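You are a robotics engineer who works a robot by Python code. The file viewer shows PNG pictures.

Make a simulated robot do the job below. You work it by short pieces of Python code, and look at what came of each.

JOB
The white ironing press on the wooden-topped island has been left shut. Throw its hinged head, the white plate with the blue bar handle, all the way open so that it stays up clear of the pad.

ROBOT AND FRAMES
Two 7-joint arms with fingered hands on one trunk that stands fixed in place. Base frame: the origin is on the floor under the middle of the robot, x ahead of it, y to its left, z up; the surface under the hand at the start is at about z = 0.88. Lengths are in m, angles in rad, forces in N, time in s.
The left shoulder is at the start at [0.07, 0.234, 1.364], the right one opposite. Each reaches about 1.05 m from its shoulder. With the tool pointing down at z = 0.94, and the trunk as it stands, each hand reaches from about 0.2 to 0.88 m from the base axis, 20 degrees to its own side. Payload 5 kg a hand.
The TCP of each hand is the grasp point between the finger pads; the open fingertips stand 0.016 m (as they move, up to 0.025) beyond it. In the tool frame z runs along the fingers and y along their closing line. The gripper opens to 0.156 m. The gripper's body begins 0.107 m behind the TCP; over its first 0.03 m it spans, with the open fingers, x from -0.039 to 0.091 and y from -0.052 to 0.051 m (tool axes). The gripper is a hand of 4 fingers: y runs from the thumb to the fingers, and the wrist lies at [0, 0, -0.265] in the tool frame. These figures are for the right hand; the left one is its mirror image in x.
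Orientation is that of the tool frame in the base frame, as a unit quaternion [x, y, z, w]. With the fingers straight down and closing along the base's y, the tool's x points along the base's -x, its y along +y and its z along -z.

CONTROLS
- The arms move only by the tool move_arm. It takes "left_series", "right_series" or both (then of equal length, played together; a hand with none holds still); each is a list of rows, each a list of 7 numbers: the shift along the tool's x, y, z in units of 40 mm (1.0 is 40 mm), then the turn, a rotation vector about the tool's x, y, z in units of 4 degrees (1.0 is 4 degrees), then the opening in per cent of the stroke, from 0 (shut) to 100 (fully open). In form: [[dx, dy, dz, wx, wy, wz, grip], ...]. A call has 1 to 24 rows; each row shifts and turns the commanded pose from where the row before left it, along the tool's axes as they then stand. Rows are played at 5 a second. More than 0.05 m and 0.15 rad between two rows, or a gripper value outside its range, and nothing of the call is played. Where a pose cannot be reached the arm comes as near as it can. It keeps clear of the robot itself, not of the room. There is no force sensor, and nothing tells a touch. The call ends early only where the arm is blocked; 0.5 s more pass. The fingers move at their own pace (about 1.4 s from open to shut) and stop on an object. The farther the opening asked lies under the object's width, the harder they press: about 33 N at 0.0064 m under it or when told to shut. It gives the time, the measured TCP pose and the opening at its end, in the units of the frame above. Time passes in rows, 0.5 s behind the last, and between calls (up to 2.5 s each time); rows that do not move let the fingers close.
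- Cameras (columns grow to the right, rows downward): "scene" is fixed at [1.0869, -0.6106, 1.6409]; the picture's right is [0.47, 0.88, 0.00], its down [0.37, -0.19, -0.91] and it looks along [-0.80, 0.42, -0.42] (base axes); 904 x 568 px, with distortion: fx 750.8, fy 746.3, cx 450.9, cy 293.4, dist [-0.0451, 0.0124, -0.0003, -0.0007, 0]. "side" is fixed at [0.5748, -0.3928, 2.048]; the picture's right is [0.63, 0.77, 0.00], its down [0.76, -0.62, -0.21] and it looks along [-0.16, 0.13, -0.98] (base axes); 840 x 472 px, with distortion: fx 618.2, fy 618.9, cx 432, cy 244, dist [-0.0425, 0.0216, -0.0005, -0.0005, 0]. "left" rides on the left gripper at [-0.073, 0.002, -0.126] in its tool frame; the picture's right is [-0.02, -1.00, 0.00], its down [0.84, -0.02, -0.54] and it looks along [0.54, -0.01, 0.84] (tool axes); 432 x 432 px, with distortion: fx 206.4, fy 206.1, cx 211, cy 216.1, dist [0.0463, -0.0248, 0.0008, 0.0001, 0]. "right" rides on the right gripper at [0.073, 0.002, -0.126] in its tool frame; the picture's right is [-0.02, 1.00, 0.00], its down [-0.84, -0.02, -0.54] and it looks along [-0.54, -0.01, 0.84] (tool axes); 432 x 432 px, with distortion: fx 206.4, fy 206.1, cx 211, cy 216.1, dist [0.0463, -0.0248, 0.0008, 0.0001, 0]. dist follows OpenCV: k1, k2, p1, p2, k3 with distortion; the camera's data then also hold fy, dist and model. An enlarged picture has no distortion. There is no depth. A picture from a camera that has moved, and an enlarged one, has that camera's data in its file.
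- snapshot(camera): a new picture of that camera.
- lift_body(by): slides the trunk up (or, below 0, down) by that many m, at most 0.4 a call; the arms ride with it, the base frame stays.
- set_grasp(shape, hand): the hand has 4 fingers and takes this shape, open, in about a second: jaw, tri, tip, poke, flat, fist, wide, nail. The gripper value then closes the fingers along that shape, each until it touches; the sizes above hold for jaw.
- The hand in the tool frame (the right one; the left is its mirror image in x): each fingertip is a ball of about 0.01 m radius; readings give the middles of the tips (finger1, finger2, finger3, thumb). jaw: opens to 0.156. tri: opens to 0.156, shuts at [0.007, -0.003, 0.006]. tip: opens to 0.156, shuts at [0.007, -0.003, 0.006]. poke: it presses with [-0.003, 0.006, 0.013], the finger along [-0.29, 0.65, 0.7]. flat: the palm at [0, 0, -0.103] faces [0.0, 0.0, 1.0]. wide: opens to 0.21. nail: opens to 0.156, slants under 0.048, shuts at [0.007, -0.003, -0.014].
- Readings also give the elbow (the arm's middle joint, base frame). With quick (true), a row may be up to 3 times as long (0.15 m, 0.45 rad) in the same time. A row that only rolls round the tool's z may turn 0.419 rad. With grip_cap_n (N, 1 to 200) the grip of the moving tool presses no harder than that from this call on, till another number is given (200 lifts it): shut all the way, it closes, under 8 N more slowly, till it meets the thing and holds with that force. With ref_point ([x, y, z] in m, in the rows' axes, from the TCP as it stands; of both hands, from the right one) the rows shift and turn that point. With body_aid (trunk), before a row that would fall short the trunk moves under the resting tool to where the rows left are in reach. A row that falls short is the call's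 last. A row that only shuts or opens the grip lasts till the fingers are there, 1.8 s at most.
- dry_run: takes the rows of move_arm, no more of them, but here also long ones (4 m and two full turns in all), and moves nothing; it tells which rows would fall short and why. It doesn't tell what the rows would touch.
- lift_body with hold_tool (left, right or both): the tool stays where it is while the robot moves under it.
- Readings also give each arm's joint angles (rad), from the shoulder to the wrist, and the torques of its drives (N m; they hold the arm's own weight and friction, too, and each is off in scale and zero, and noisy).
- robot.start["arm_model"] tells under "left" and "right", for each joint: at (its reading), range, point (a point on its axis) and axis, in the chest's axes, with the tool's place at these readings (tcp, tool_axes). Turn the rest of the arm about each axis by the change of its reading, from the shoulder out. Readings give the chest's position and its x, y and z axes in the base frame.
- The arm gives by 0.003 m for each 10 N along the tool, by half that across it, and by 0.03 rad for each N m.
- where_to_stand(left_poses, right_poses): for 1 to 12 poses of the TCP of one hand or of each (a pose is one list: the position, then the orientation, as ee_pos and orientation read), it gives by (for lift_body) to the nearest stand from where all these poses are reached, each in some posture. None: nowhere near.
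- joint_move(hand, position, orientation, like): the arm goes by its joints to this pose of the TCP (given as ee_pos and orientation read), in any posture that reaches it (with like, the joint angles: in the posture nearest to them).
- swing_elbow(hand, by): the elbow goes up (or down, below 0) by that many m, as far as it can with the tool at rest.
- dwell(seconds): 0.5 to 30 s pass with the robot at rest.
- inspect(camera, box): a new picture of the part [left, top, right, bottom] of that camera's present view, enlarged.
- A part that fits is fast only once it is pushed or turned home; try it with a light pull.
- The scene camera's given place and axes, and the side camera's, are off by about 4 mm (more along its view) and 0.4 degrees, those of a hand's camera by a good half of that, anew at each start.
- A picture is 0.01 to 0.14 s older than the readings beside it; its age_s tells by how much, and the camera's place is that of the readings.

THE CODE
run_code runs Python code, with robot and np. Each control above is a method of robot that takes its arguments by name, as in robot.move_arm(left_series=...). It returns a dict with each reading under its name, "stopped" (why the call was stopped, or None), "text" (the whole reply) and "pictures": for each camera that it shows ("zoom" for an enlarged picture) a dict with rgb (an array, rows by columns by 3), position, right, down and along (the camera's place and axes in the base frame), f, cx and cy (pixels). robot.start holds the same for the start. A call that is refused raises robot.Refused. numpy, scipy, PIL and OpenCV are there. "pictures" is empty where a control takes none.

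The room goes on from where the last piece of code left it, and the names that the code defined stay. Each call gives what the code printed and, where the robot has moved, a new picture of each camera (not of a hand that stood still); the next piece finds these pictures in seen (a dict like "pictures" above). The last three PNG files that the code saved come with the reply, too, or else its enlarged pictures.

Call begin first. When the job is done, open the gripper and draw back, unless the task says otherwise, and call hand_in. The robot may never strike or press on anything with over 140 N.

Request:
begin()

```text
The code runs in /workdir/runs/start0.
clock: 0.0
left_ee_pos: [0.5355, -0.0149, 1.438]
left_orientation: [0.0, 1.0, 0.0, 0.0]
left_gripper_width: 0.156
left_shape: jaw
left_fingertips: [[-0.0221, 0.0878, 0.0055], [0.0226, 0.0879, 0.0059], [0.0218, -0.0886, 0.0056], [-0.0222, -0.0886, 0.006]]
left_joint angles: [2.056, 0.379, -1.442, 1.299, -1.192, 1.972, -0.543]
left_joint torques: [22.56, 4.32, 8.58, -3.04, 1.04, -0.17, -0.09]
left_elbow: [0.3669, 0.3337, 1.5239]
right_ee_pos: [0.3563, -0.4967, 1.5001]
right_orientation: [0.0, 1.0, 0.001, 0.0]
right_gripper_width: 0.1556
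right_shape: jaw
right_fingertips: [[0.0222, 0.0864, 0.0064], [-0.0224, 0.0874, 0.0063], [-0.0227, -0.0873, 0.0066], [0.0225, -0.0871, 0.0061]]
right_joint angles: [0.567, 2.262, -0.145, 1.595, -0.922, 2.009, 1.489]
right_joint torques: [5.43, 16.27, 10.13, -7.3, 1.08, 0.1, 0.01]
right_elbow: [-0.022, -0.5088, 1.5665]
trunk travel left (down, up): [-0.75, 0.19]
chest position: [0.0007, 0.0003, 1.3638]
chest axes: [[1.0, 0.0, -0.0001], [0.0, 1.0, 0.0002], [0.0001, -0.0002, 1.0]]
at 0 s; pictures: scene, right, left, side
```

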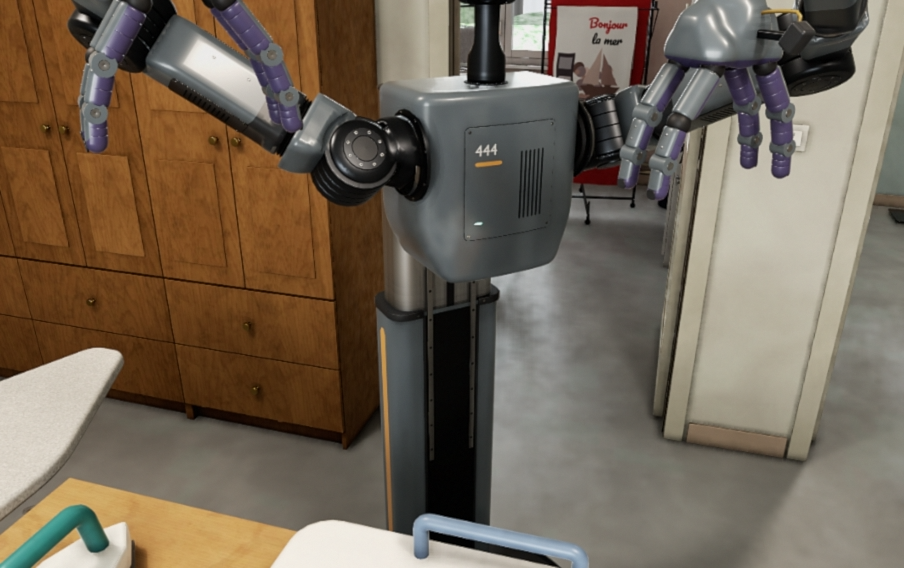

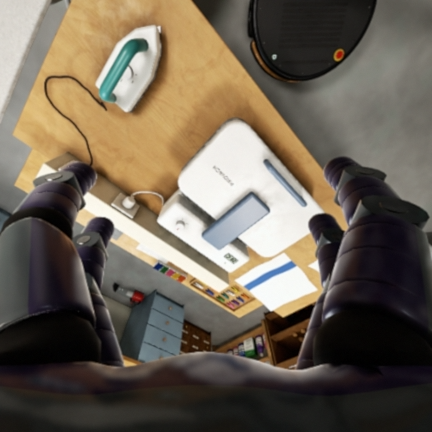

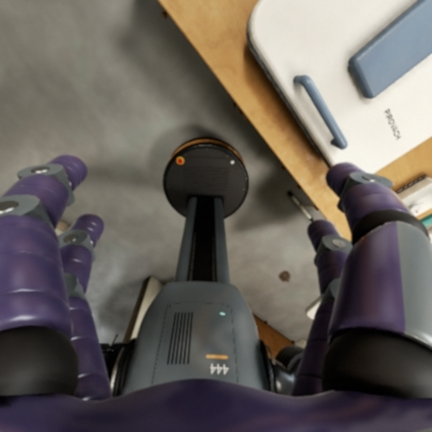

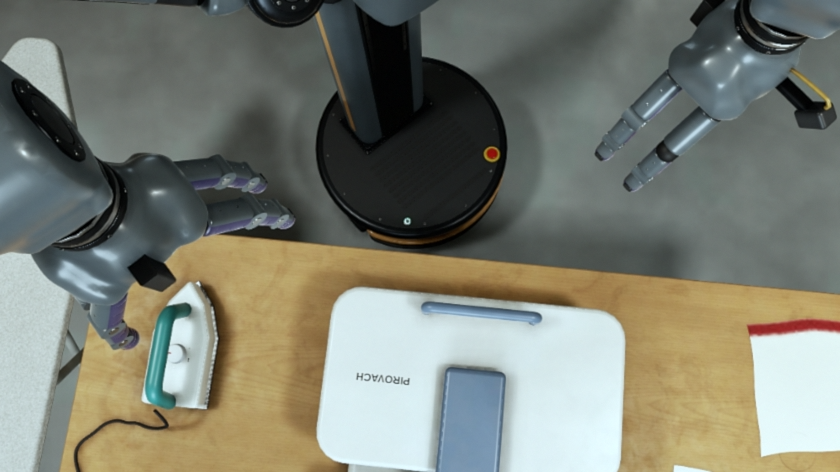

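```python
print(robot.start.keys())
for k,p in robot.start['pictures'].items():
    print(k, {a:(b if a!='rgb' else b.shape) for a,b in p.items()})
print(robot.start['arm_model'])
r=robot.inspect(camera='right', box=[140,100,340,300])
r2=robot.inspect(camera='side', box=[300,250,660,472])
r3=robot.inspect(camera='left', box=[232,0,432,200])
print(r['text'])
```

```text
dict_keys(['stopped', 'text', 'clock', 'left_ee_pos', 'left_orientation', 'left_gripper_width', 'left_shape', 'left_fingertips', 'left_joint angles', 'left_joint torques', 'left_elbow', 'right_ee_pos', 'right_orientation', 'right_gripper_width', 'right_shape', 'right_fingertips', 'right_joint angles', 'right_joint torques', 'right_elbow', 'trunk travel left (down, up)', 'chest position', 'chest axes', 'pictures', 'arm_model'])
scene {'position': array([ 1.0869, -0.6106,  1.6409]), 'right': array([0.4658, 0.8849, 0.    ]), 'down': array([ 0.3683, -0.1939, -0.9093]), 'along': array([-0.8046,  0.4235, -0.4162]), 'f': 750.8, 'cx': 450.9, 'cy': 293.4, 'fy': 746.3, 'dist': array([-0.0451,  0.0124, -0.0003, -0.0007,  0.    ]), 'model': 'radial', 'age_s': 0.041, 'rgb': (568, 904, 3)}
right {'position': array([ 0.2832, -0.4957,  1.6264]), 'right': array([ 2.510e-02,  9.997e-01, -7.000e-04]), 'down': array([ 0.8386, -0.0207,  0.5444]), 'along': array([ 0.5442, -0.0143, -0.8388]), 'f': 206.4, 'cx': 211.0, 'cy': 216.1, 'fy': 206.1, 'dist': array([ 0.0463, -0.0248,  0.0008,  0.0001,  0.    ]), 'model': 'radial', 'age_s': 0.026, 'rgb': (432, 432, 3)}
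left {'position': array([ 0.6075, -0.0135,  1.5625]), 'right': array([ 2.540e-02, -9.997e-01,  3.000e-04]), 'down': array([-0.8375, -0.0211,  0.546 ]), 'along': array([-0.546 , -0.014 , -0.8378]), 'f': 206.4, 'cx': 211.0, 'cy': 216.1, 'fy': 206.1, 'dist': array([ 0.0463, -0.0248,  0.0008,  0.0001,  0.    ]), 'model': 'radial', 'age_s': 0.052, 'rgb': (432, 432, 3)}
side {'position': array([ 0.5748, -0.3928,  2.048 ]), 'right': array([0.6347, 0.7728, 0.    ]), 'down': array([ 0.756 , -0.6209, -0.2072]), 'along': array([-0.1601,  0.1315, -0.9783]), 'f': 618.2, 'cx': 432.0, 'cy': 244.0, 'fy': 618.9, 'dist': array([-0.0425,  0.0216, -0.0005, -0.0005,  0.    ]), 'model': 'radial', 'age_s': 0.029, 'rgb': (472, 840, 3)}
{'left': {'at': [2.05547, 0.37909, -1.44217, 1.298, -1.19206, 1.97135, -0.5428], 'range': [[-1.15192, 2.96706], [-0.40143, 2.56563], [-2.56563, 2.56563], [0.03491, 2.51327], [-2.86234, 2.86234], [-2.00713, 2.00713], [-3.00197, 3.00197]], 'point': [[0.0698, 0.1572, 0.0001], [0.0698, 0.2338, 0.0], [0.1565, 0.2729, 0.0457], [0.3674, 0.3337, 0.1615], [0.4555, 0.2471, 0.2255], [0.5344, -0.0144, 0.3378], [0.5344, -0.0144, 0.2828]], 'axis': [[0.0, -1.0, 0.0002], [-0.4661, 0.0002, 0.8848], [-0.8219, -0.3702, -0.4329], [0.5042, -0.1193, -0.8553], [-0.4766, 0.7875, -0.3908], [0.8556, 0.5177, -0.0003], [-0.0003, 0.0009, 1.0]], 'slides': [False, False, False, False, False, False, False], 'tcp': [0.5345, -0.0146, 0.0732], 'tool_axes': [[-1.0, -0.0014, -0.0003], [-0.0014, 1.0, -0.0009], [0.0003, -0.0009, -1.0]]}, 'right': {'at': [0.56671, 2.26177, -0.14434, 1.59488, -0.92118, 2.00905, 1.48946], 'range': [[-1.15192, 2.96706], [-0.40143, 2.56563], [-2.56563, 2.56563], [0.03491, 2.51327], [-2.86234, 2.86234], [-2.00713, 2.00713], [-3.00197, 3.00197]], 'point': [[0.0698, -0.1567,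 0.0001], [0.0698, -0.2333, 0.0001], [0.0338, -0.3146, 0.0568], [-0.0211, -0.5071, 0.2035], [0.0904, -0.5423, 0.2789], [0.3552, -0.4957, 0.4009], [0.3553, -0.4957, 0.3459]], 'axis': [[0.0, -1.0, 0.0002], [-0.8436, -0.0001, -0.537], [-0.3422, -0.7706, 0.5377], [-0.2882, 0.6307, 0.7205], [0.9023, -0.0729, 0.4248], [0.0809, 0.9967, -0.0007], [0.0005, -0.0008, -1.0]], 'slides': [False, False, False, False, False, False, False], 'tcp': [0.3554, -0.4959, 0.1363], 'tool_axes': [[-1.0, -0.0003, -0.0005], [-0.0003, 1.0, -0.0008], [0.0005, -0.0008, -1.0]]}}
2.18 times; it has an f, cx and cy of its own
at 0 s; pictures: 002_zoom.png, 003_zoom.png, 004_zoom.png
```

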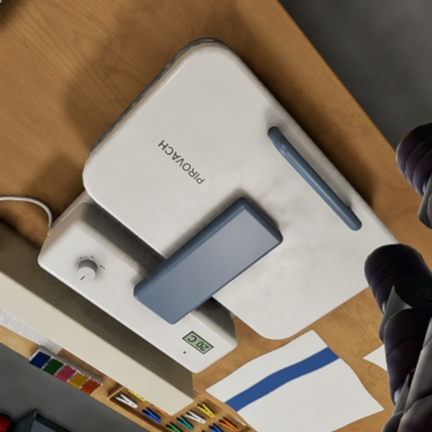

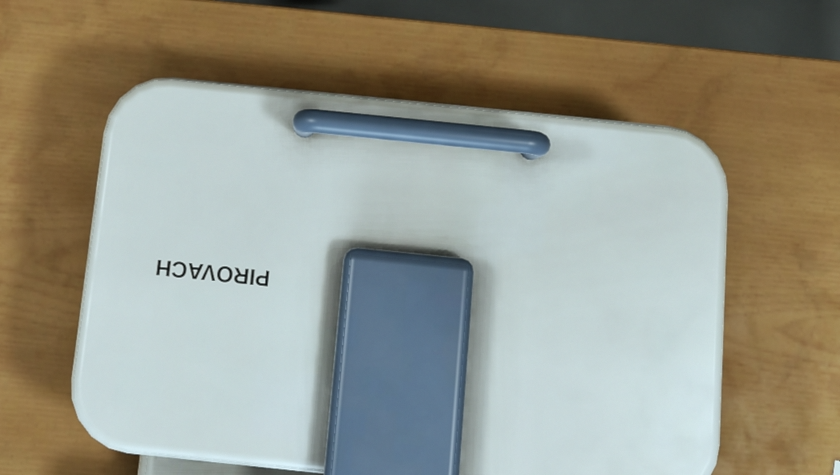

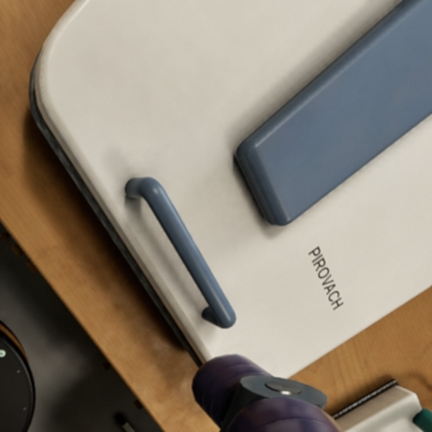

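```python
import cv2
from scipy.spatial.transform import Rotation as R
from PIL import Image
def ray(p,uv):
    K=np.array([[p['f'],0,p['cx']],[0,p.get('fy',p['f']),p['cy']],[0,0,1.]])
    d=p.get('dist',None)
    d=np.zeros(5) if d is None else np.array(d,float)
    n=cv2.undistortPoints(np.array([[uv]],float),K,d)[0,0]
    v=n[0]*np.array(p['right'])+n[1]*np.array(p['down'])+np.array(p['along'])
    return np.array(p['position'],float),v/np.linalg.norm(v)
def tri(*obs):
    A=np.zeros((3,3));b=np.zeros(3);rs=[]
    for p,uv in obs:
        o,v=ray(p,uv);M=np.eye(3)-np.outer(v,v);A+=M;b+=M@o;rs.append((o,M))
    x=np.linalg.solve(A,b)
    return x,[round(float(np.linalg.norm(M@(x-o))),4) for o,M in rs]
def onz(p,uv,z):
    o,v=ray(p,uv);return o+v*(z-o[2])/v[2]
def proj(p,X):
    X=np.atleast_2d(X)-np.array(p['position'])
    c=np.stack([X@np.array(p['right']),X@np.array(p['down']),X@np.array(p['along'])],1)
    K=np.array([[p['f'],0,p['cx']],[0,p.get('fy',p['f']),p['cy']],[0,0,1.]])
    d=p.get('dist',None)
    d=np.zeros(5) if d is None else np.array(d,float)
    return cv2.projectPoints(c,np.zeros(3),np.zeros(3),K,d)[0][:,0]
np.set_printoptions(precision=4,suppress=True)
zr=r['pictures']['zoom'];zs=r2['pictures']['zoom'];zl=r3['pictures']['zoom']
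S0=robot.start['pictures']
print({a:b for a,b in zr.items() if a!='rgb'})
print('h1',tri((zr,(276,134)),(zs,(305,121)),(zl,(226,318)),(S0['scene'],(424,523))))
print('h2',tri((zr,(355,223)),(zs,(537,143)),(zl,(149,187)),(S0['scene'],(578,555))))
print('arm c1',tri((zr,(244,199)),(zs,(348,254)),(zl,(284,217))))
print('arm c2',tri((zr,(281,238)),(zs,(468,263)),(zl,(246,150))))
print('P',tri((zr,(200,181)),(zs,(265,277)),(zl,(316,252))))
print('H',tri((zr,(163,145)),(zs,(163,268)),(zl,(336,304))))
r4=robot.inspect(camera='scene', box=[250,440,650,568])
```

```text
{'position': array([ 0.2832, -0.4957,  1.6264]), 'right': array([ 0.0251,  0.9997, -0.0007]), 'down': array([ 0.8386, -0.0207,  0.5444]), 'along': array([ 0.5442, -0.0143, -0.8388]), 'f': 449.7, 'cx': 154.4, 'cy': 250.4, 'age_s': 0.026}
h1 (array([ 0.4845, -0.3333,  1.0448]), [0.0074, 0.0024, 0.0008, 0.0057])
h2 (array([ 0.6127, -0.2073,  1.0521]), [0.0042, 0.0015, 0.0023, 0.0009])
arm c1 (array([ 0.5863, -0.3701,  1.024 ]), [0.0005, 0.0022, 0.0021])
arm c2 (array([ 0.6482, -0.3051,  1.0295]), [0.0053, 0.0022, 0.0035])
P (array([ 0.557 , -0.4321,  1.0135]), [0.0049, 0.0023, 0.0034])
H (array([ 0.501 , -0.487 ,  1.0116]), [0.0043, 0.0007, 0.0045])
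at 0 s; pictures: 005_zoom.png
```

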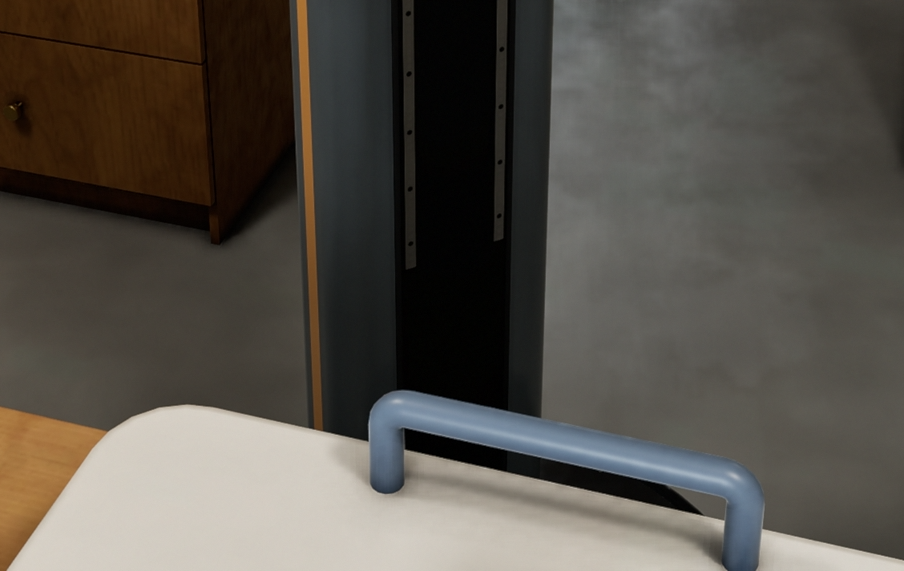

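```python
state=dict(robot.start)
def upd(r):
    for k,v in r.items():
        if k not in('pictures',): state[k]=v
    return r
def pose(h):
    return np.array(state[h+'_ee_pos'],float),R.from_quat(state[h+'_orientation'])
def rows_between(p0,R0,p1,R1,grip,step=0.035,astep=0.11,n=None):
    rv=(R0.inv()*R1).as_rotvec()
    if n is None: n=max(1,int(np.ceil(max(np.linalg.norm(p1-p0)/step,np.linalg.norm(rv)/astep))))
    rows=[];Rc=R0
    for i in range(n):
        d=Rc.inv().apply((p1-p0)/n)
        rows.append(list(d/0.04)+list(np.degrees(rv/n)/4)+[grip])
        Rc=Rc*R.from_rotvec(rv/n)
    return [[float(a) for a in r] for r in rows]
def show(h):
    p,Rr=pose(h)
    print(h,'pos',p,'z',Rr.apply([0,0,1]),'x',Rr.apply([1,0,0]),'w',state[h+'_gripper_width'],'\n q',state[h+'_joint angles'],'tq',state[h+'_joint torques'],'elbow',state[h+'_elbow'],'stopped',state.get('stopped'),'chest',state['chest position'])
def go(h,p1,R1,grip,dry=False,**kw):
    p0,R0=pose(h)
    rows=rows_between(p0,R0,np.array(p1,float),R1,grip,**kw)
    if dry:
        rows=rows_between(p0,R0,np.array(p1,float),R1,grip,n=min(24,len(rows)))
        r=robot.dry_run(**{h+'_series':rows});print(r['text']);return r
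    for i in range(0,len(rows),24):
        r=upd(robot.move_arm(**{h+'_series':rows[i:i+24]}))
        if r['stopped']: break
    show(h);return r
def frame(z,x):
    z=np.array(z,float);z/=np.linalg.norm(z);x=np.array(x,float);x=x-z*(x@z);x/=np.linalg.norm(x)
    return R.from_matrix(np.stack([x,np.cross(z,x),z],1))
u=np.array([0.713,0.701,0]);u/=np.linalg.norm(u);b=np.array([u[1],-u[0],0]);Z=np.array([0,0,1.])
t=np.radians(25)
Rv=frame(-Z*np.cos(t)+u*np.sin(t),-u)
go('right',[0.48,-0.78,1.25],Rv,100,dry=True)
```

```text
every row is in reach
right fingertips at the last pose, as now bent (base frame): [[0.406, -0.73, 1.236], [0.434, -0.702, 1.255], [0.556, -0.826, 1.255], [0.528, -0.854, 1.236]]
at 0 s; pictures: scene, side
```

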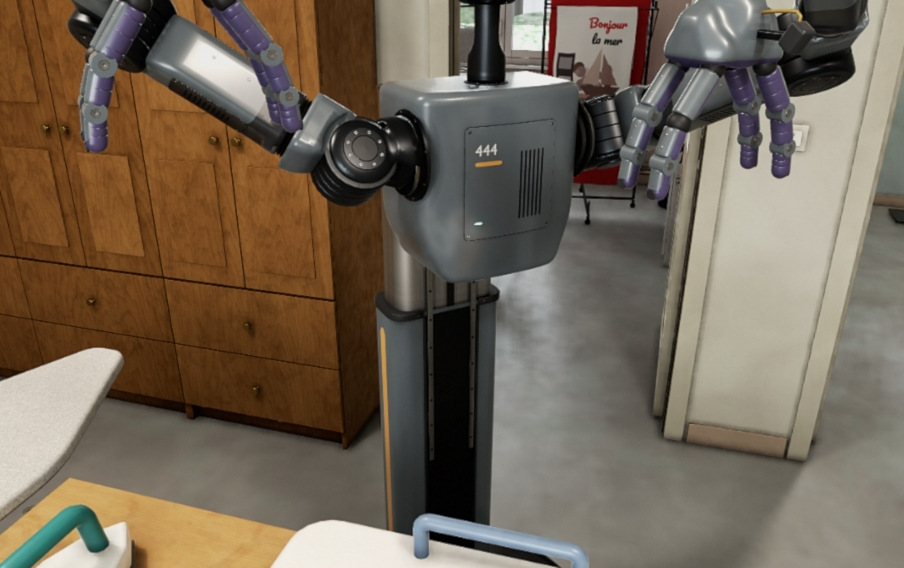

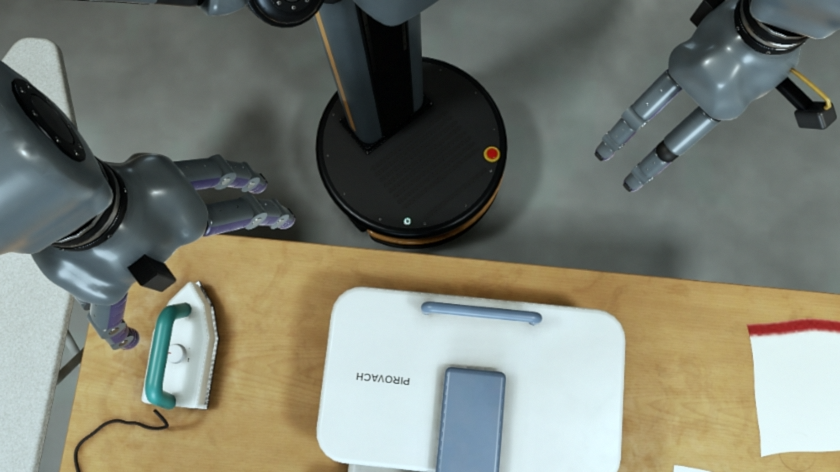

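```python
r=go('right',[0.48,-0.78,1.27],Rv,100)
V1=robot.snapshot(camera='right')['pictures']['right']
```

```text
right pos [ 0.4792 -0.7813  1.2674] z [ 0.2994  0.2952 -0.9073] x [-0.6484 -0.6347 -0.4204] w 0.1556 
 q [0.681, 1.545, -0.244, 0.784, -1.45, 1.847, 0.099] tq [12.06, 26.17, 10.29, 4.69, 1.94, 0.04, -0.07] elbow [0.1042, -0.5873, 1.3707] stopped None chest [0.0017, -0.0017, 1.364]
at 3 s; pictures: scene, right, side
```

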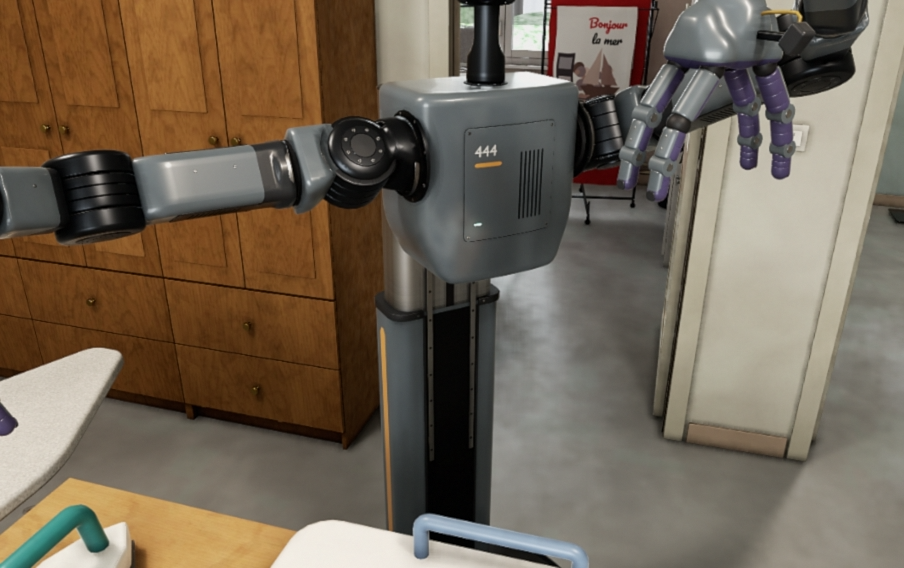

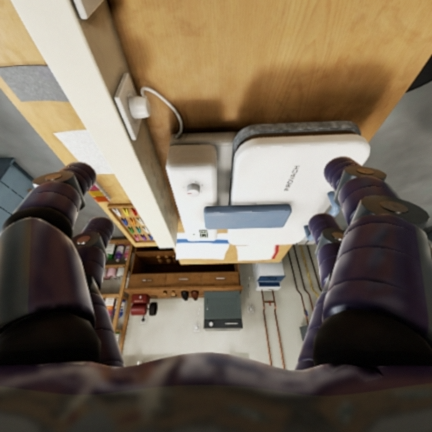

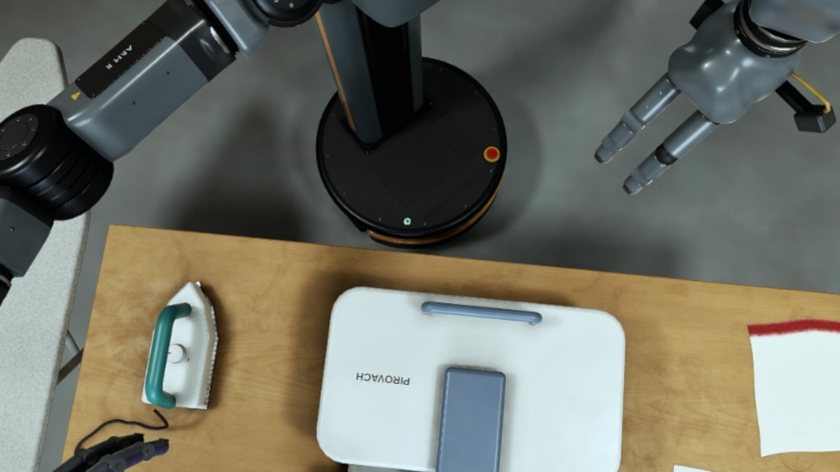

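```python
z1=robot.inspect(camera='right', box=[150,110,310,270])['pictures']['zoom']
z2=robot.inspect(camera='right', box=[230,100,390,260])['pictures']['zoom']
def save(p,name,s=2,rot=False):
    im=Image.fromarray(p['rgb']);im=im.resize((im.width*s,im.height*s),Image.LANCZOS)
    if rot: im=im.rotate(180)
    im.save(name)
save(z1,'a.png');save(z2,'b.png')
```

```text
at 3 s; pictures: a.png, b.png
```

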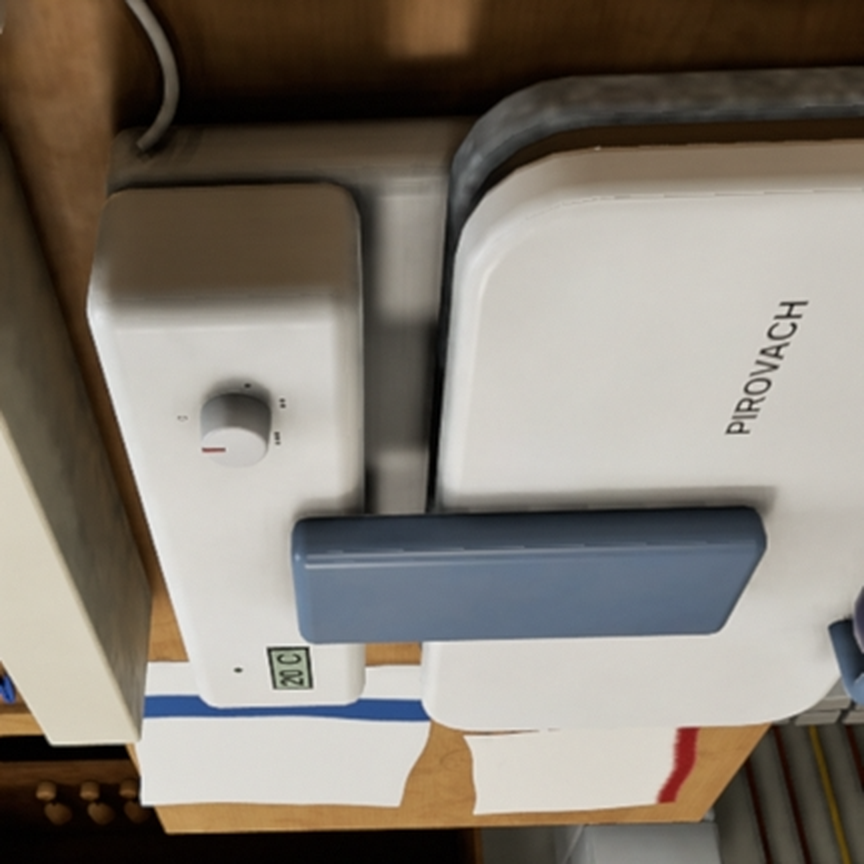

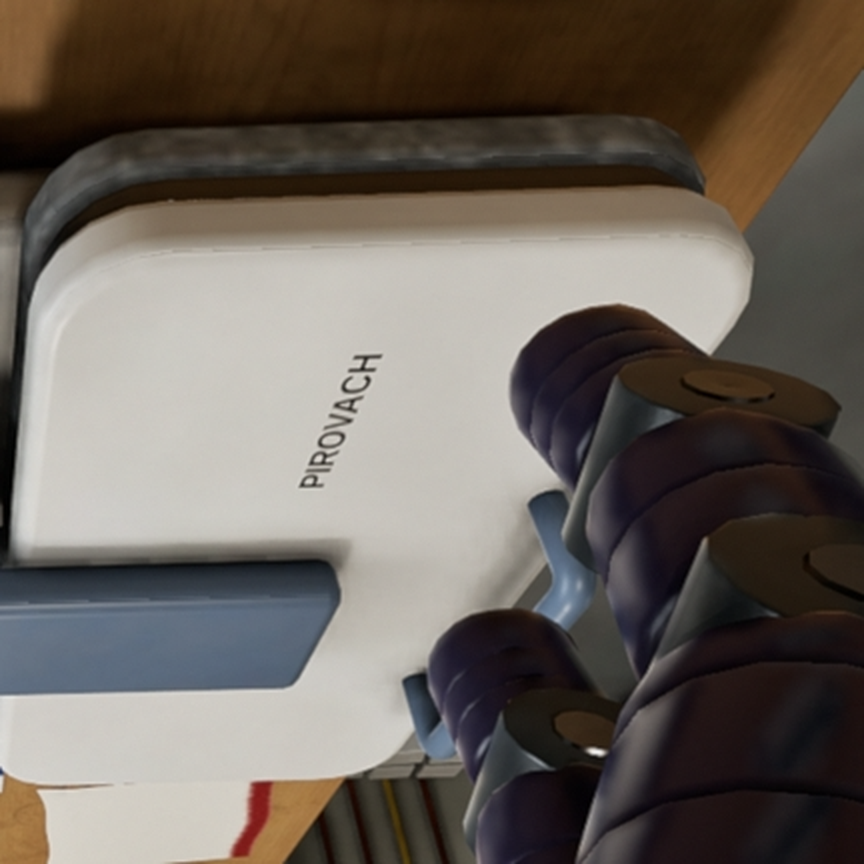

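```python
H0=np.array([0.5486,-0.2703,0])
def loc(x): 
    x=np.array(x);return np.array([(x-H0)@u,(x-H0)@b,x[2]])
def T(name,*obs):
    x,e=tri(*obs);print(name,x,'loc',loc(x),e);return x
h=lambda x,y:(x/2,y/2)
T('rear near top',(zr,(135,292)),(z1,h(300,560)))
T('rear far top',(zr,(172,323)),(z1,h(305,638)))
T('front near top',(zr,(244,198)),(z1,h(762,542)),(zs,(348,254)))
T('front far top',(zr,(281,238)),(z1,h(718,630)),(zs,(468,263)))
T('knob',(zr,(86,271)),(z1,h(235,445)))
T('disp',(zr,(198,343)),(z1,h(290,668)))
T('led',(zr,(185,352)),(z1,h(238,670)))
T('P',(zr,(200,181)),(zs,(265,277)),(z1,h(738,430)),(zl,(316,252)))
T('H',(zr,(163,145)),(zs,(163,268)),(z1,h(793,308)),(zl,(336,304)))
z4=r4['pictures']['zoom']
T('foot1',(z4,(387,484)),(z2,h(547,500)),(zl,(210,314)))
T('foot2',(z4,(741,566)),(z2,h(416,682)),(zl,(134,188)))
T('c1',(z4,(390,409)),(zs,(305,121)),(zl,(226,318)))
T('c2',(z4,(744,482)),(zs,(537,143)),(zl,(149,187)))
save(zr,'a.png')
```

```text
rear near top [ 0.7496 -0.5409  1.0395] loc [-0.0464  0.3339  1.0395] [0.0035, 0.0035]
rear far top [ 0.8179 -0.4789  1.0369] loc [0.0458 0.3376 1.0369] [0.0003, 0.0003]
front near top [ 0.5843 -0.371   1.0341] loc [-0.0452  0.0968  1.0341] [0.0044, 0.0043, 0.0015]
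front far top [ 0.6488 -0.3074  1.037 ] loc [0.0454 0.0967 1.037 ] [0.0034, 0.0025, 0.0041]
knob [ 0.7083 -0.6186  1.0321] loc [-0.1303  0.3603  1.0321] [0.002, 0.002]
disp [ 0.8888 -0.4294  1.0133] loc [0.131  0.3519 1.0133] [0.0009, 0.0009]
led [ 0.9124 -0.4536  1.0135] loc [0.1309 0.3858 1.0135] [0.0003, 0.0003]
P [ 0.5581 -0.4325  1.013 ] loc [-0.1069  0.1223  1.013 ] [0.004, 0.0028, 0.003, 0.0044]
H [ 0.5018 -0.4872  1.0118] loc [-0.1854  0.1219  1.0118] [0.0035, 0.0006, 0.0025, 0.0053]
foot1 [ 0.4872 -0.3337  1.0093] loc [-0.0883  0.0022  1.0093] [0.0041, 0.0038, 0.006]
foot2 [ 0.6159 -0.2059  1.0093] loc [0.0931 0.0013 1.0093] [0.0037, 0.004, 0.0053]
c1 [ 0.4864 -0.331   1.0505] loc [-0.0869 -0.0004  1.0505] [0.0006, 0.0009, 0.0006]
c2 [ 0.6117 -0.2053  1.0528] loc [ 0.0905 -0.0021  1.0528] [0.0009, 0.0012, 0.0004]
at 3 s; pictures: a.png
```

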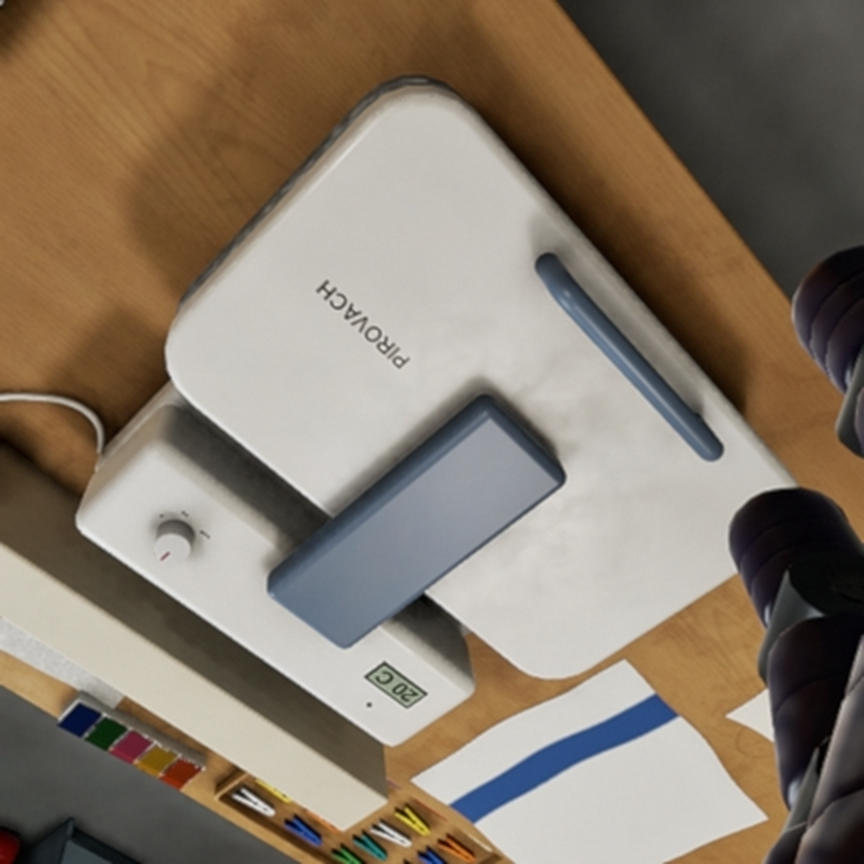

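```python
def W(uu,bb,zz): return H0+uu*u+bb*b+zz*Z
hb,hz=0.33,1.015
bar0=np.array([-0.001,1.052])
def bar(th):
    t=np.radians(th);d=bar0-np.array([hb,hz])
    return np.array([hb+d[0]*np.cos(t)+d[1]*np.sin(t), hz-d[0]*np.sin(t)+d[1]*np.cos(t)])
def toolR(pitch,sx=-1):
    t=np.radians(pitch);return frame(b*np.cos(t)-Z*np.sin(t),sx*u)
def tp(th,al,depth=0.005,uu=-0.03,sx=-1):
    q=bar(th);Rr=toolR(th+al,sx)
    return W(uu,q[0],q[1])+Rr.apply([0,0,depth]),Rr
for th,al in [(0,45),(0,20),(30,20),(60,20),(70,20),(80,15),(85,10),(90,0),(100,0),(100,-20)]:
    p,Rr=tp(th,al)
    try:
        r=robot.where_to_stand(right_poses=[list(map(float,p))+list(map(float,Rr.as_quat()))])
        print(th,al,p,r['text'][:200])
    except robot.Refused as e: print(th,al,e)
```

```text
0 45 [ 0.529  -0.2931  1.0485] by: 0.0
0 20 [ 0.5298 -0.294   1.0503] by: 0.0
30 20 [ 0.5728 -0.3377  1.2087] by: 0.0
60 20 [ 0.6656 -0.4321  1.3152] by: 0.0
70 20 [ 0.7036 -0.4707  1.3337] by: 0.1
80 15 [ 0.7435 -0.5113  1.3424] by: None
85 10 [ 0.7639 -0.5321  1.343 ] by: None
90 0 [ 0.7845 -0.553   1.341 ] by: None
100 0 [ 0.8238 -0.593   1.3296] by: None
100 -20 [ 0.825  -0.5942  1.3296] by: None
at 3 s; pictures: scene, side
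```

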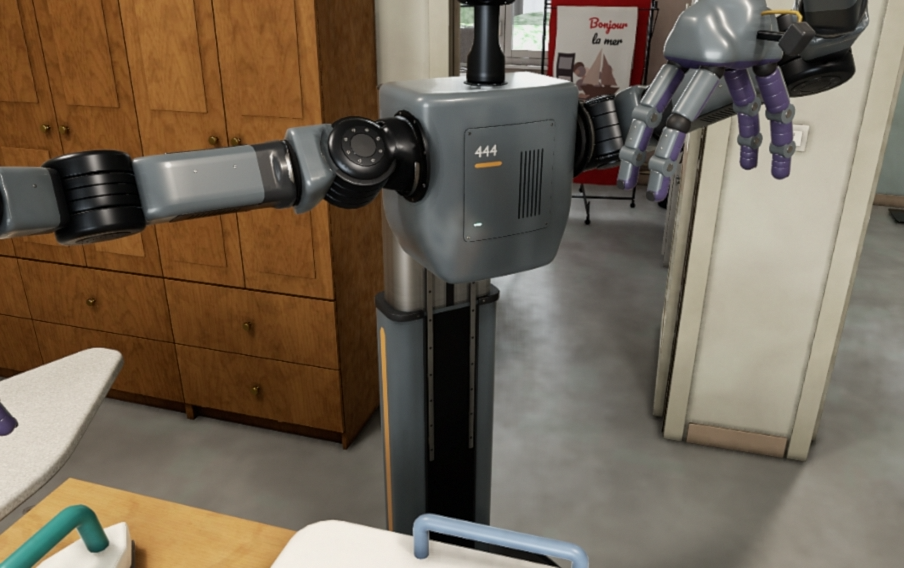

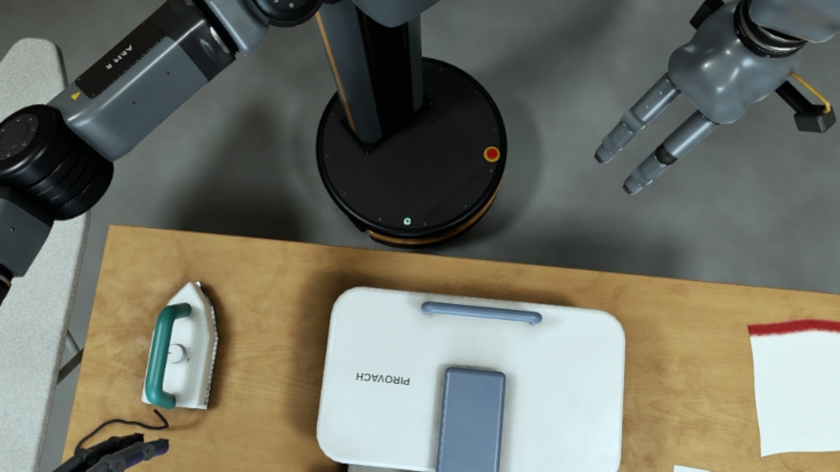

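```python
t=np.radians(35)
RL=frame(-Z*np.cos(t)-u*np.sin(t),-u)
pL=W(0.33,-0.1,1.18);print(pL)
r=go('left',pL,RL,100,dry=True)
pR=W(-0.03,-0.08,1.2)
r=go('right',pR,toolR(45),100,dry=True)
```

```text
[0.7138 0.0324 1.18  ]
every row is in reach
left fingertips at the last pose, as now bent (base frame): [[0.66, 0.106, 1.162], [0.634, 0.081, 1.187], [0.758, -0.045, 1.187], [0.784, -0.019, 1.162]]
every row is in reach
right fingertips at the last pose, as now bent (base frame): [[0.414, -0.208, 1.137], [0.446, -0.177, 1.137], [0.532, -0.264, 1.26], [0.501, -0.295, 1.26]]
at 3 s; pictures: scene, side
```

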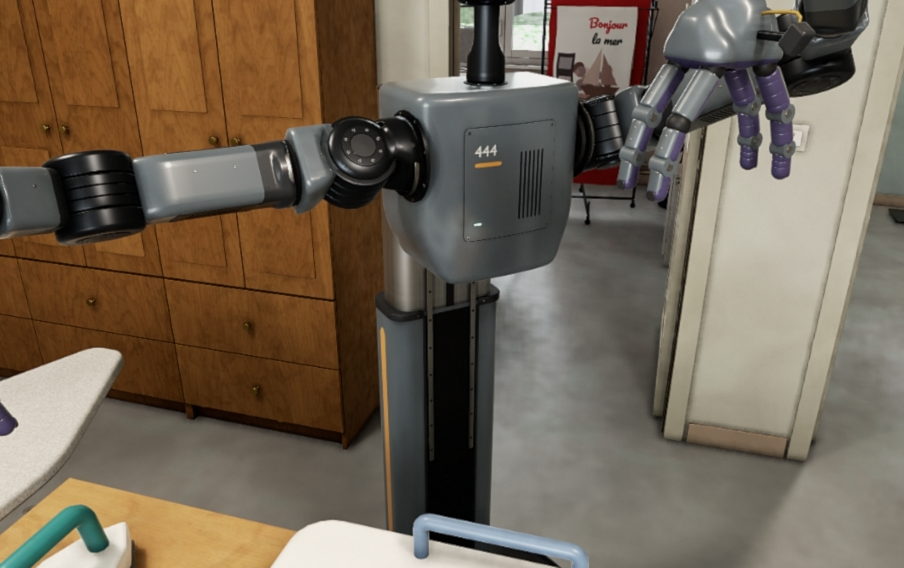

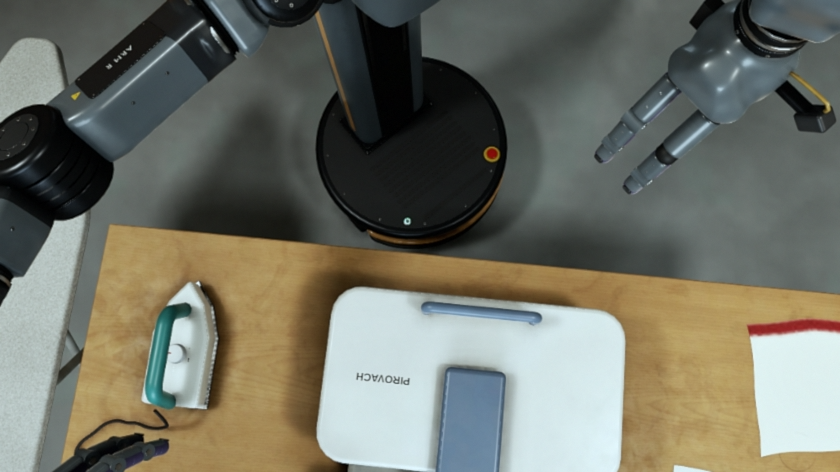

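```python
r=go('left',pL,RL,100)
r=go('right',pR,toolR(45),22)
print(state['right_fingertips'])
```

```text
left pos [0.7116 0.0341 1.1787] z [-0.4045 -0.4064 -0.8192] x [-0.5861 -0.5725  0.5734] w 0.156 
 q [1.609, 0.232, -1.721, 0.518, -0.887, 1.82, -0.457] tq [32.67, 4.29, 5.16, -0.7, 1.73, -0.04, -0.27] elbow [0.4191, 0.2856, 1.3699] stopped None chest [0.0002, -0.0007, 1.3624]
right pos [ 0.4706 -0.2341  1.1987] z [ 0.5011 -0.4975 -0.7081] x [-0.7081 -0.7061 -0.005 ] w 0.0343 
 q [-0.382, 2.524, 0.648, 2.381, -1.63, 1.384, 2.183] tq [15.04, 4.18, 6.67, -7.91, -0.29, 0.69, -0.05] elbow [0.2067, -0.4194, 1.6304] stopped None chest [-0.0005, 0.0002, 1.3649]
[[0.0226, 0.0262, 0.0065], [-0.023, 0.0264, 0.0058], [-0.022, -0.0265, 0.0064], [0.0225, -0.0268, 0.0062]]
at 11 s; pictures: scene, right, left, side
```

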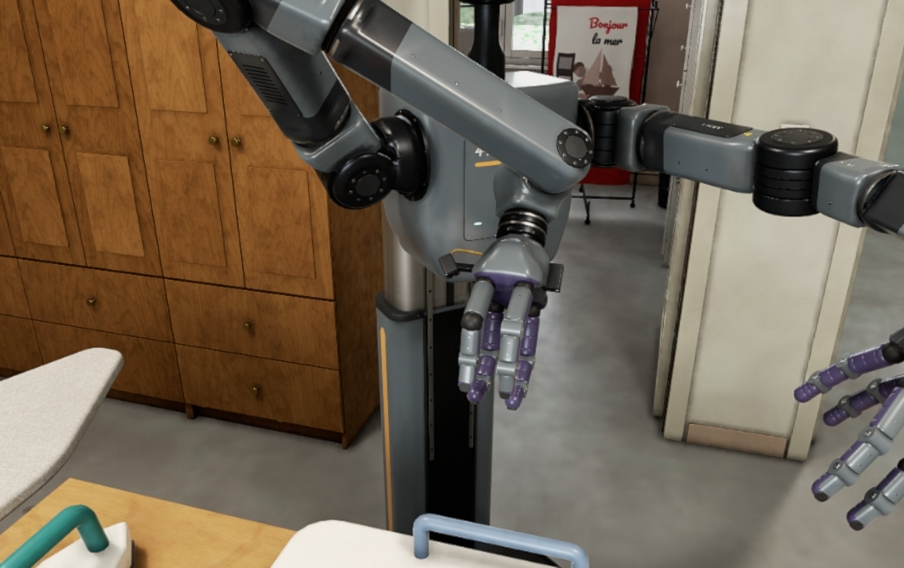

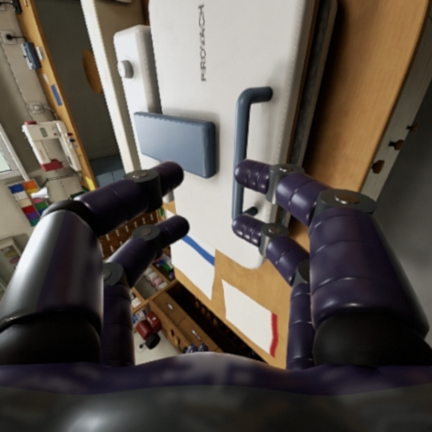

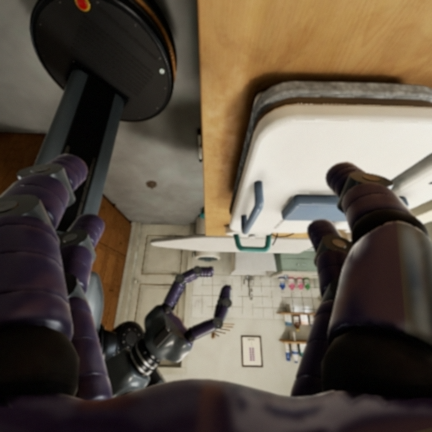

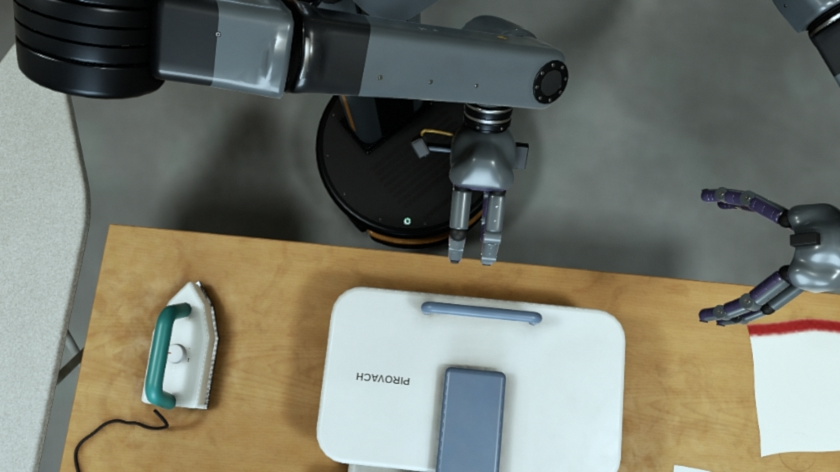

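```python
za=robot.inspect(camera='left', box=[150,160,330,340])['pictures']['zoom']
zb=robot.inspect(camera='right', box=[150,70,330,250])['pictures']['zoom']
zc=robot.inspect(camera='scene', box=[380,370,620,568])['pictures']['zoom']
save(za,'a.png');save(zb,'b.png');save(zc,'c.png',1)
p,Rr=pose('right')
tips=p+Rr.apply(np.array(state['right_fingertips']))
for nm,zz,s in(('za',za,2),('zb',zb,2),('zc',zc,1)):
    print(nm,'tips',proj(zz,tips)*s,'\nbar',proj(zz,[W(-0.088,-0.001,1.052),W(0.09,-0.001,1.052)])*s)
```

```text
za tips [[296.8436 538.6695]
 [296.916  527.6027]
 [380.5317 614.1089]
 [372.2418 619.3472]] 
bar [[459.1483 330.7671]
 [532.942  195.1629]]
zb tips [[486.5419 481.7523]
 [465.5171 753.4501]
 [138.5781 752.2764]
 [101.5099 491.6536]] 
bar [[484.9571 112.4519]
 [441.7672 712.162 ]]
zc tips [[381.8325  63.209 ]
 [491.4652  79.2649]
 [469.4985  47.7913]
 [356.9318  29.3774]] 
bar [[228.2385 432.8529]
 [674.4732 533.0794]]
at 11 s; pictures: a.png, b.png, c.png
```

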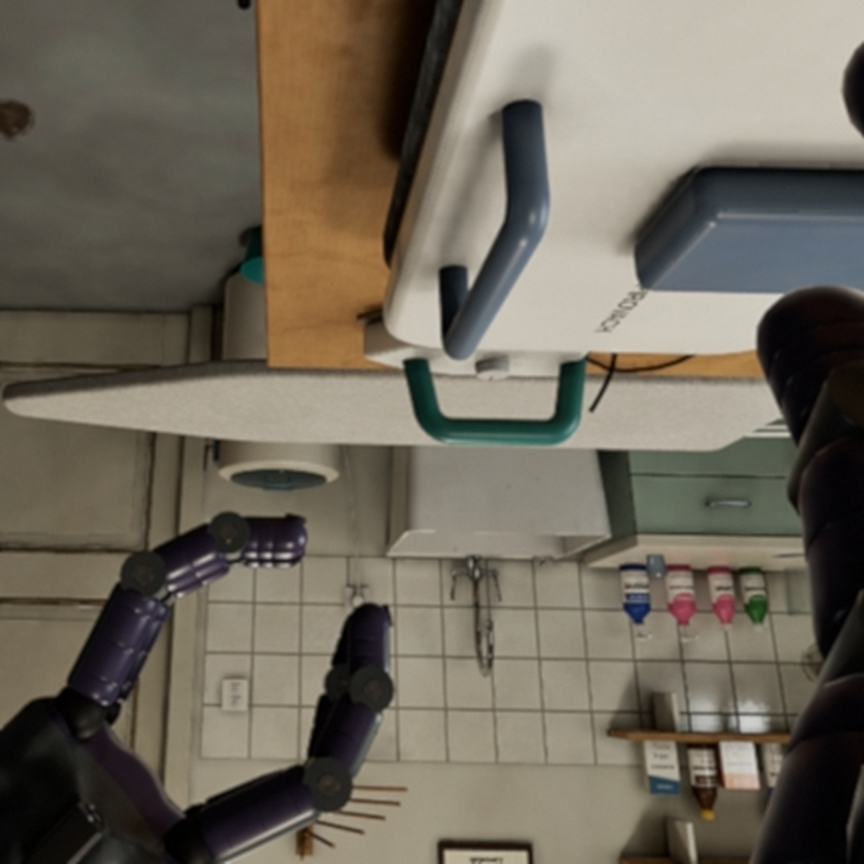

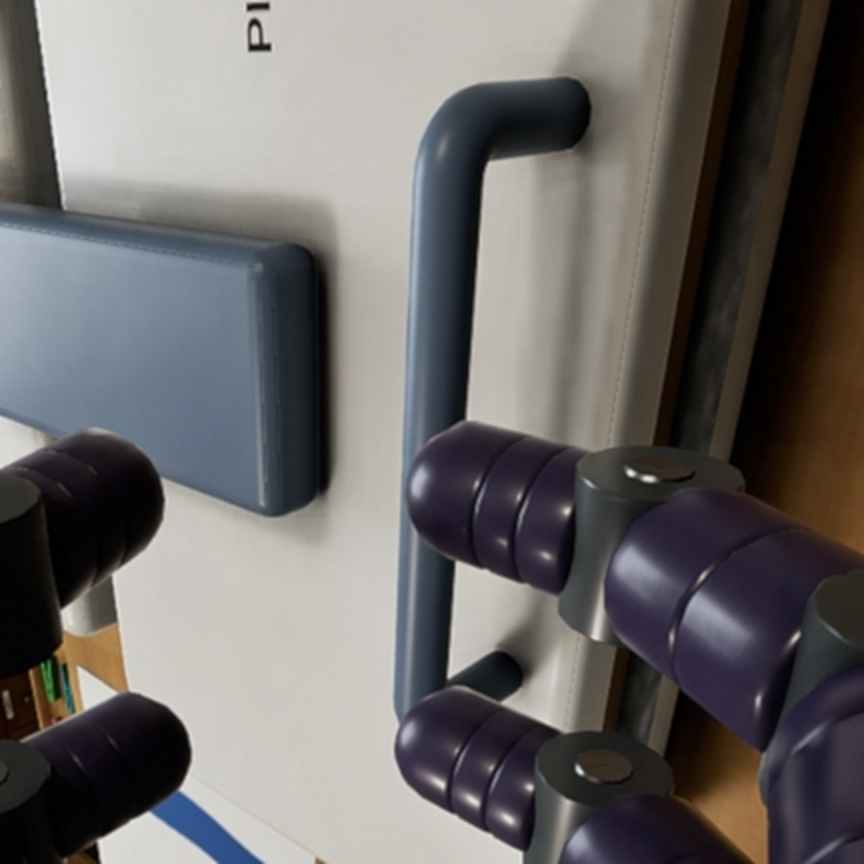

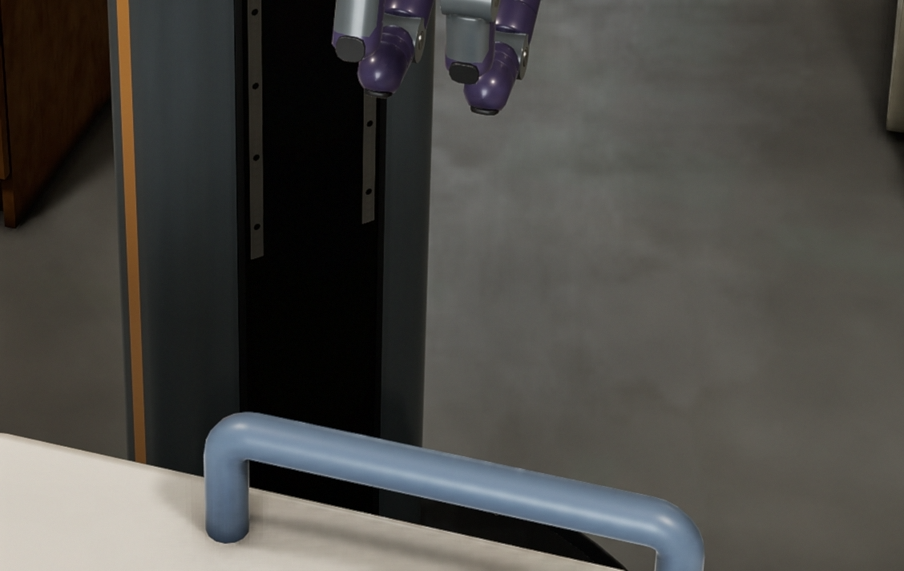

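```python
T('c1',(za,h(458,344)),(zb,h(455,125)),(zs,(305,121)))
T('c2',(za,h(529,215)),(zb,h(418,715)),(zs,(537,143)))
T('c1 hands',(za,h(458,344)),(zb,h(455,125)))
T('c2 hands',(za,h(529,215)),(zb,h(418,715)))
T('foot1',(za,h(454,273)),(zb,h(562,113)),(z2,h(547,500)))
T('foot2',(za,h(522,113)),(zb,h(501,672)),(z2,h(416,682)))
T('P',(za,h(603,328)),(zb,h(259,45)),(z1,h(738,430)))
# bar diameter
o=np.array(zb['position']);X=W(-0.04,0,1.058);print('diam',(474-410)/2/zb['f']*((X-o)@zb['along']))
# finger joints in the tool frame, from the left camera (near finger plane x=-0.022-0.011)
p,Rr=pose('right')
def onplane(pc,uv,p0,n):
    o,v=ray(pc,uv);return o+v*((p0-o)@n)/(v@n)
n=Rr.apply([1,0,0])
for nm,uv in [('lo dist',(228,533)),('lo mid',(143,573)),('up dist',(372,690)),('up mid',(328,786))]:
    print(nm,Rr.inv().apply(onplane(za,h(*uv),p-0.033*n,n)-p))
# plate front edge
for uv in [(622,440),(645,230),(672,30)]:
    print('plate edge',loc(onz(zb,h(*uv),1.013)))
```

```text
c1 [ 0.4868 -0.331   1.0609] loc [-0.0866  0.      1.0609] [0.0023, 0.0012, 0.0016]
c2 [ 0.6107 -0.2084  1.0611] loc [ 0.0877 -0.0006  1.0611] [0.0023, 0.0023, 0.0006]
c1 hands [ 0.4865 -0.3296  1.0616] loc [-0.0859 -0.0012  1.0616] [0.0015, 0.0015]
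c2 hands [ 0.6102 -0.2087  1.0611] loc [ 0.0871 -0.0007  1.0611] [0.0023, 0.0023]
foot1 [ 0.4876 -0.3318  1.0137] loc [-0.0866  0.001   1.0137] [0.0042, 0.0008, 0.004]
foot2 [ 0.615  -0.2059  1.0134] loc [0.0925 0.0006 1.0134] [0.004, 0.0008, 0.0034]
P [ 0.5463 -0.4266  1.0264] loc [-0.1112  0.1099  1.0264] [0.021, 0.009, 0.0196]
diam 0.01721764960525445
lo dist [-0.033   0.0454 -0.0189]
lo mid [-0.033   0.0588 -0.0575]
up dist [-0.033  -0.0448 -0.0192]
up mid [-0.033  -0.0576 -0.0583]
plate edge [-0.0024 -0.031   1.013 ]
plate edge [-0.0593 -0.0279  1.013 ]
plate edge [-0.1039 -0.0267  1.013 ]
at 11 s; pictures: none, as the robot has not moved
```

```python
bar0=np.array([-0.0005,1.060])
p,Rr=tp(0,45,depth=-0.03)
r=go('right',p,Rr,20,step=0.02)
def look():
    global za,zb
    p,Rr=pose('right')
    pl=robot.snapshot(camera='left')['pictures']['left']
    c=proj(pl,p)[0];c=np.clip(c,60,372)
    za=robot.inspect(camera='left', box=[int(c[0]-60),int(c[1]-60),int(c[0]+60),int(c[1]+60)])['pictures']['zoom']
    save(za,'a.png')
look()
```

```text
right pos [ 0.5124 -0.2768  1.0828] z [ 0.4898 -0.5076 -0.7088] x [-0.7173 -0.6968  0.0033] w 0.0308 
 q [-0.808, 2.382, 0.644, 2.288, -2.047, 1.431, 2.271] tq [20.23, 3.65, 8.7, -2.77, -0.1, 0.81, -0.11] elbow [0.283, -0.4609, 1.5327] stopped None chest [0.0003, 0.0006, 1.3665]
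at 14 s; pictures: scene, right, side, a.png
```

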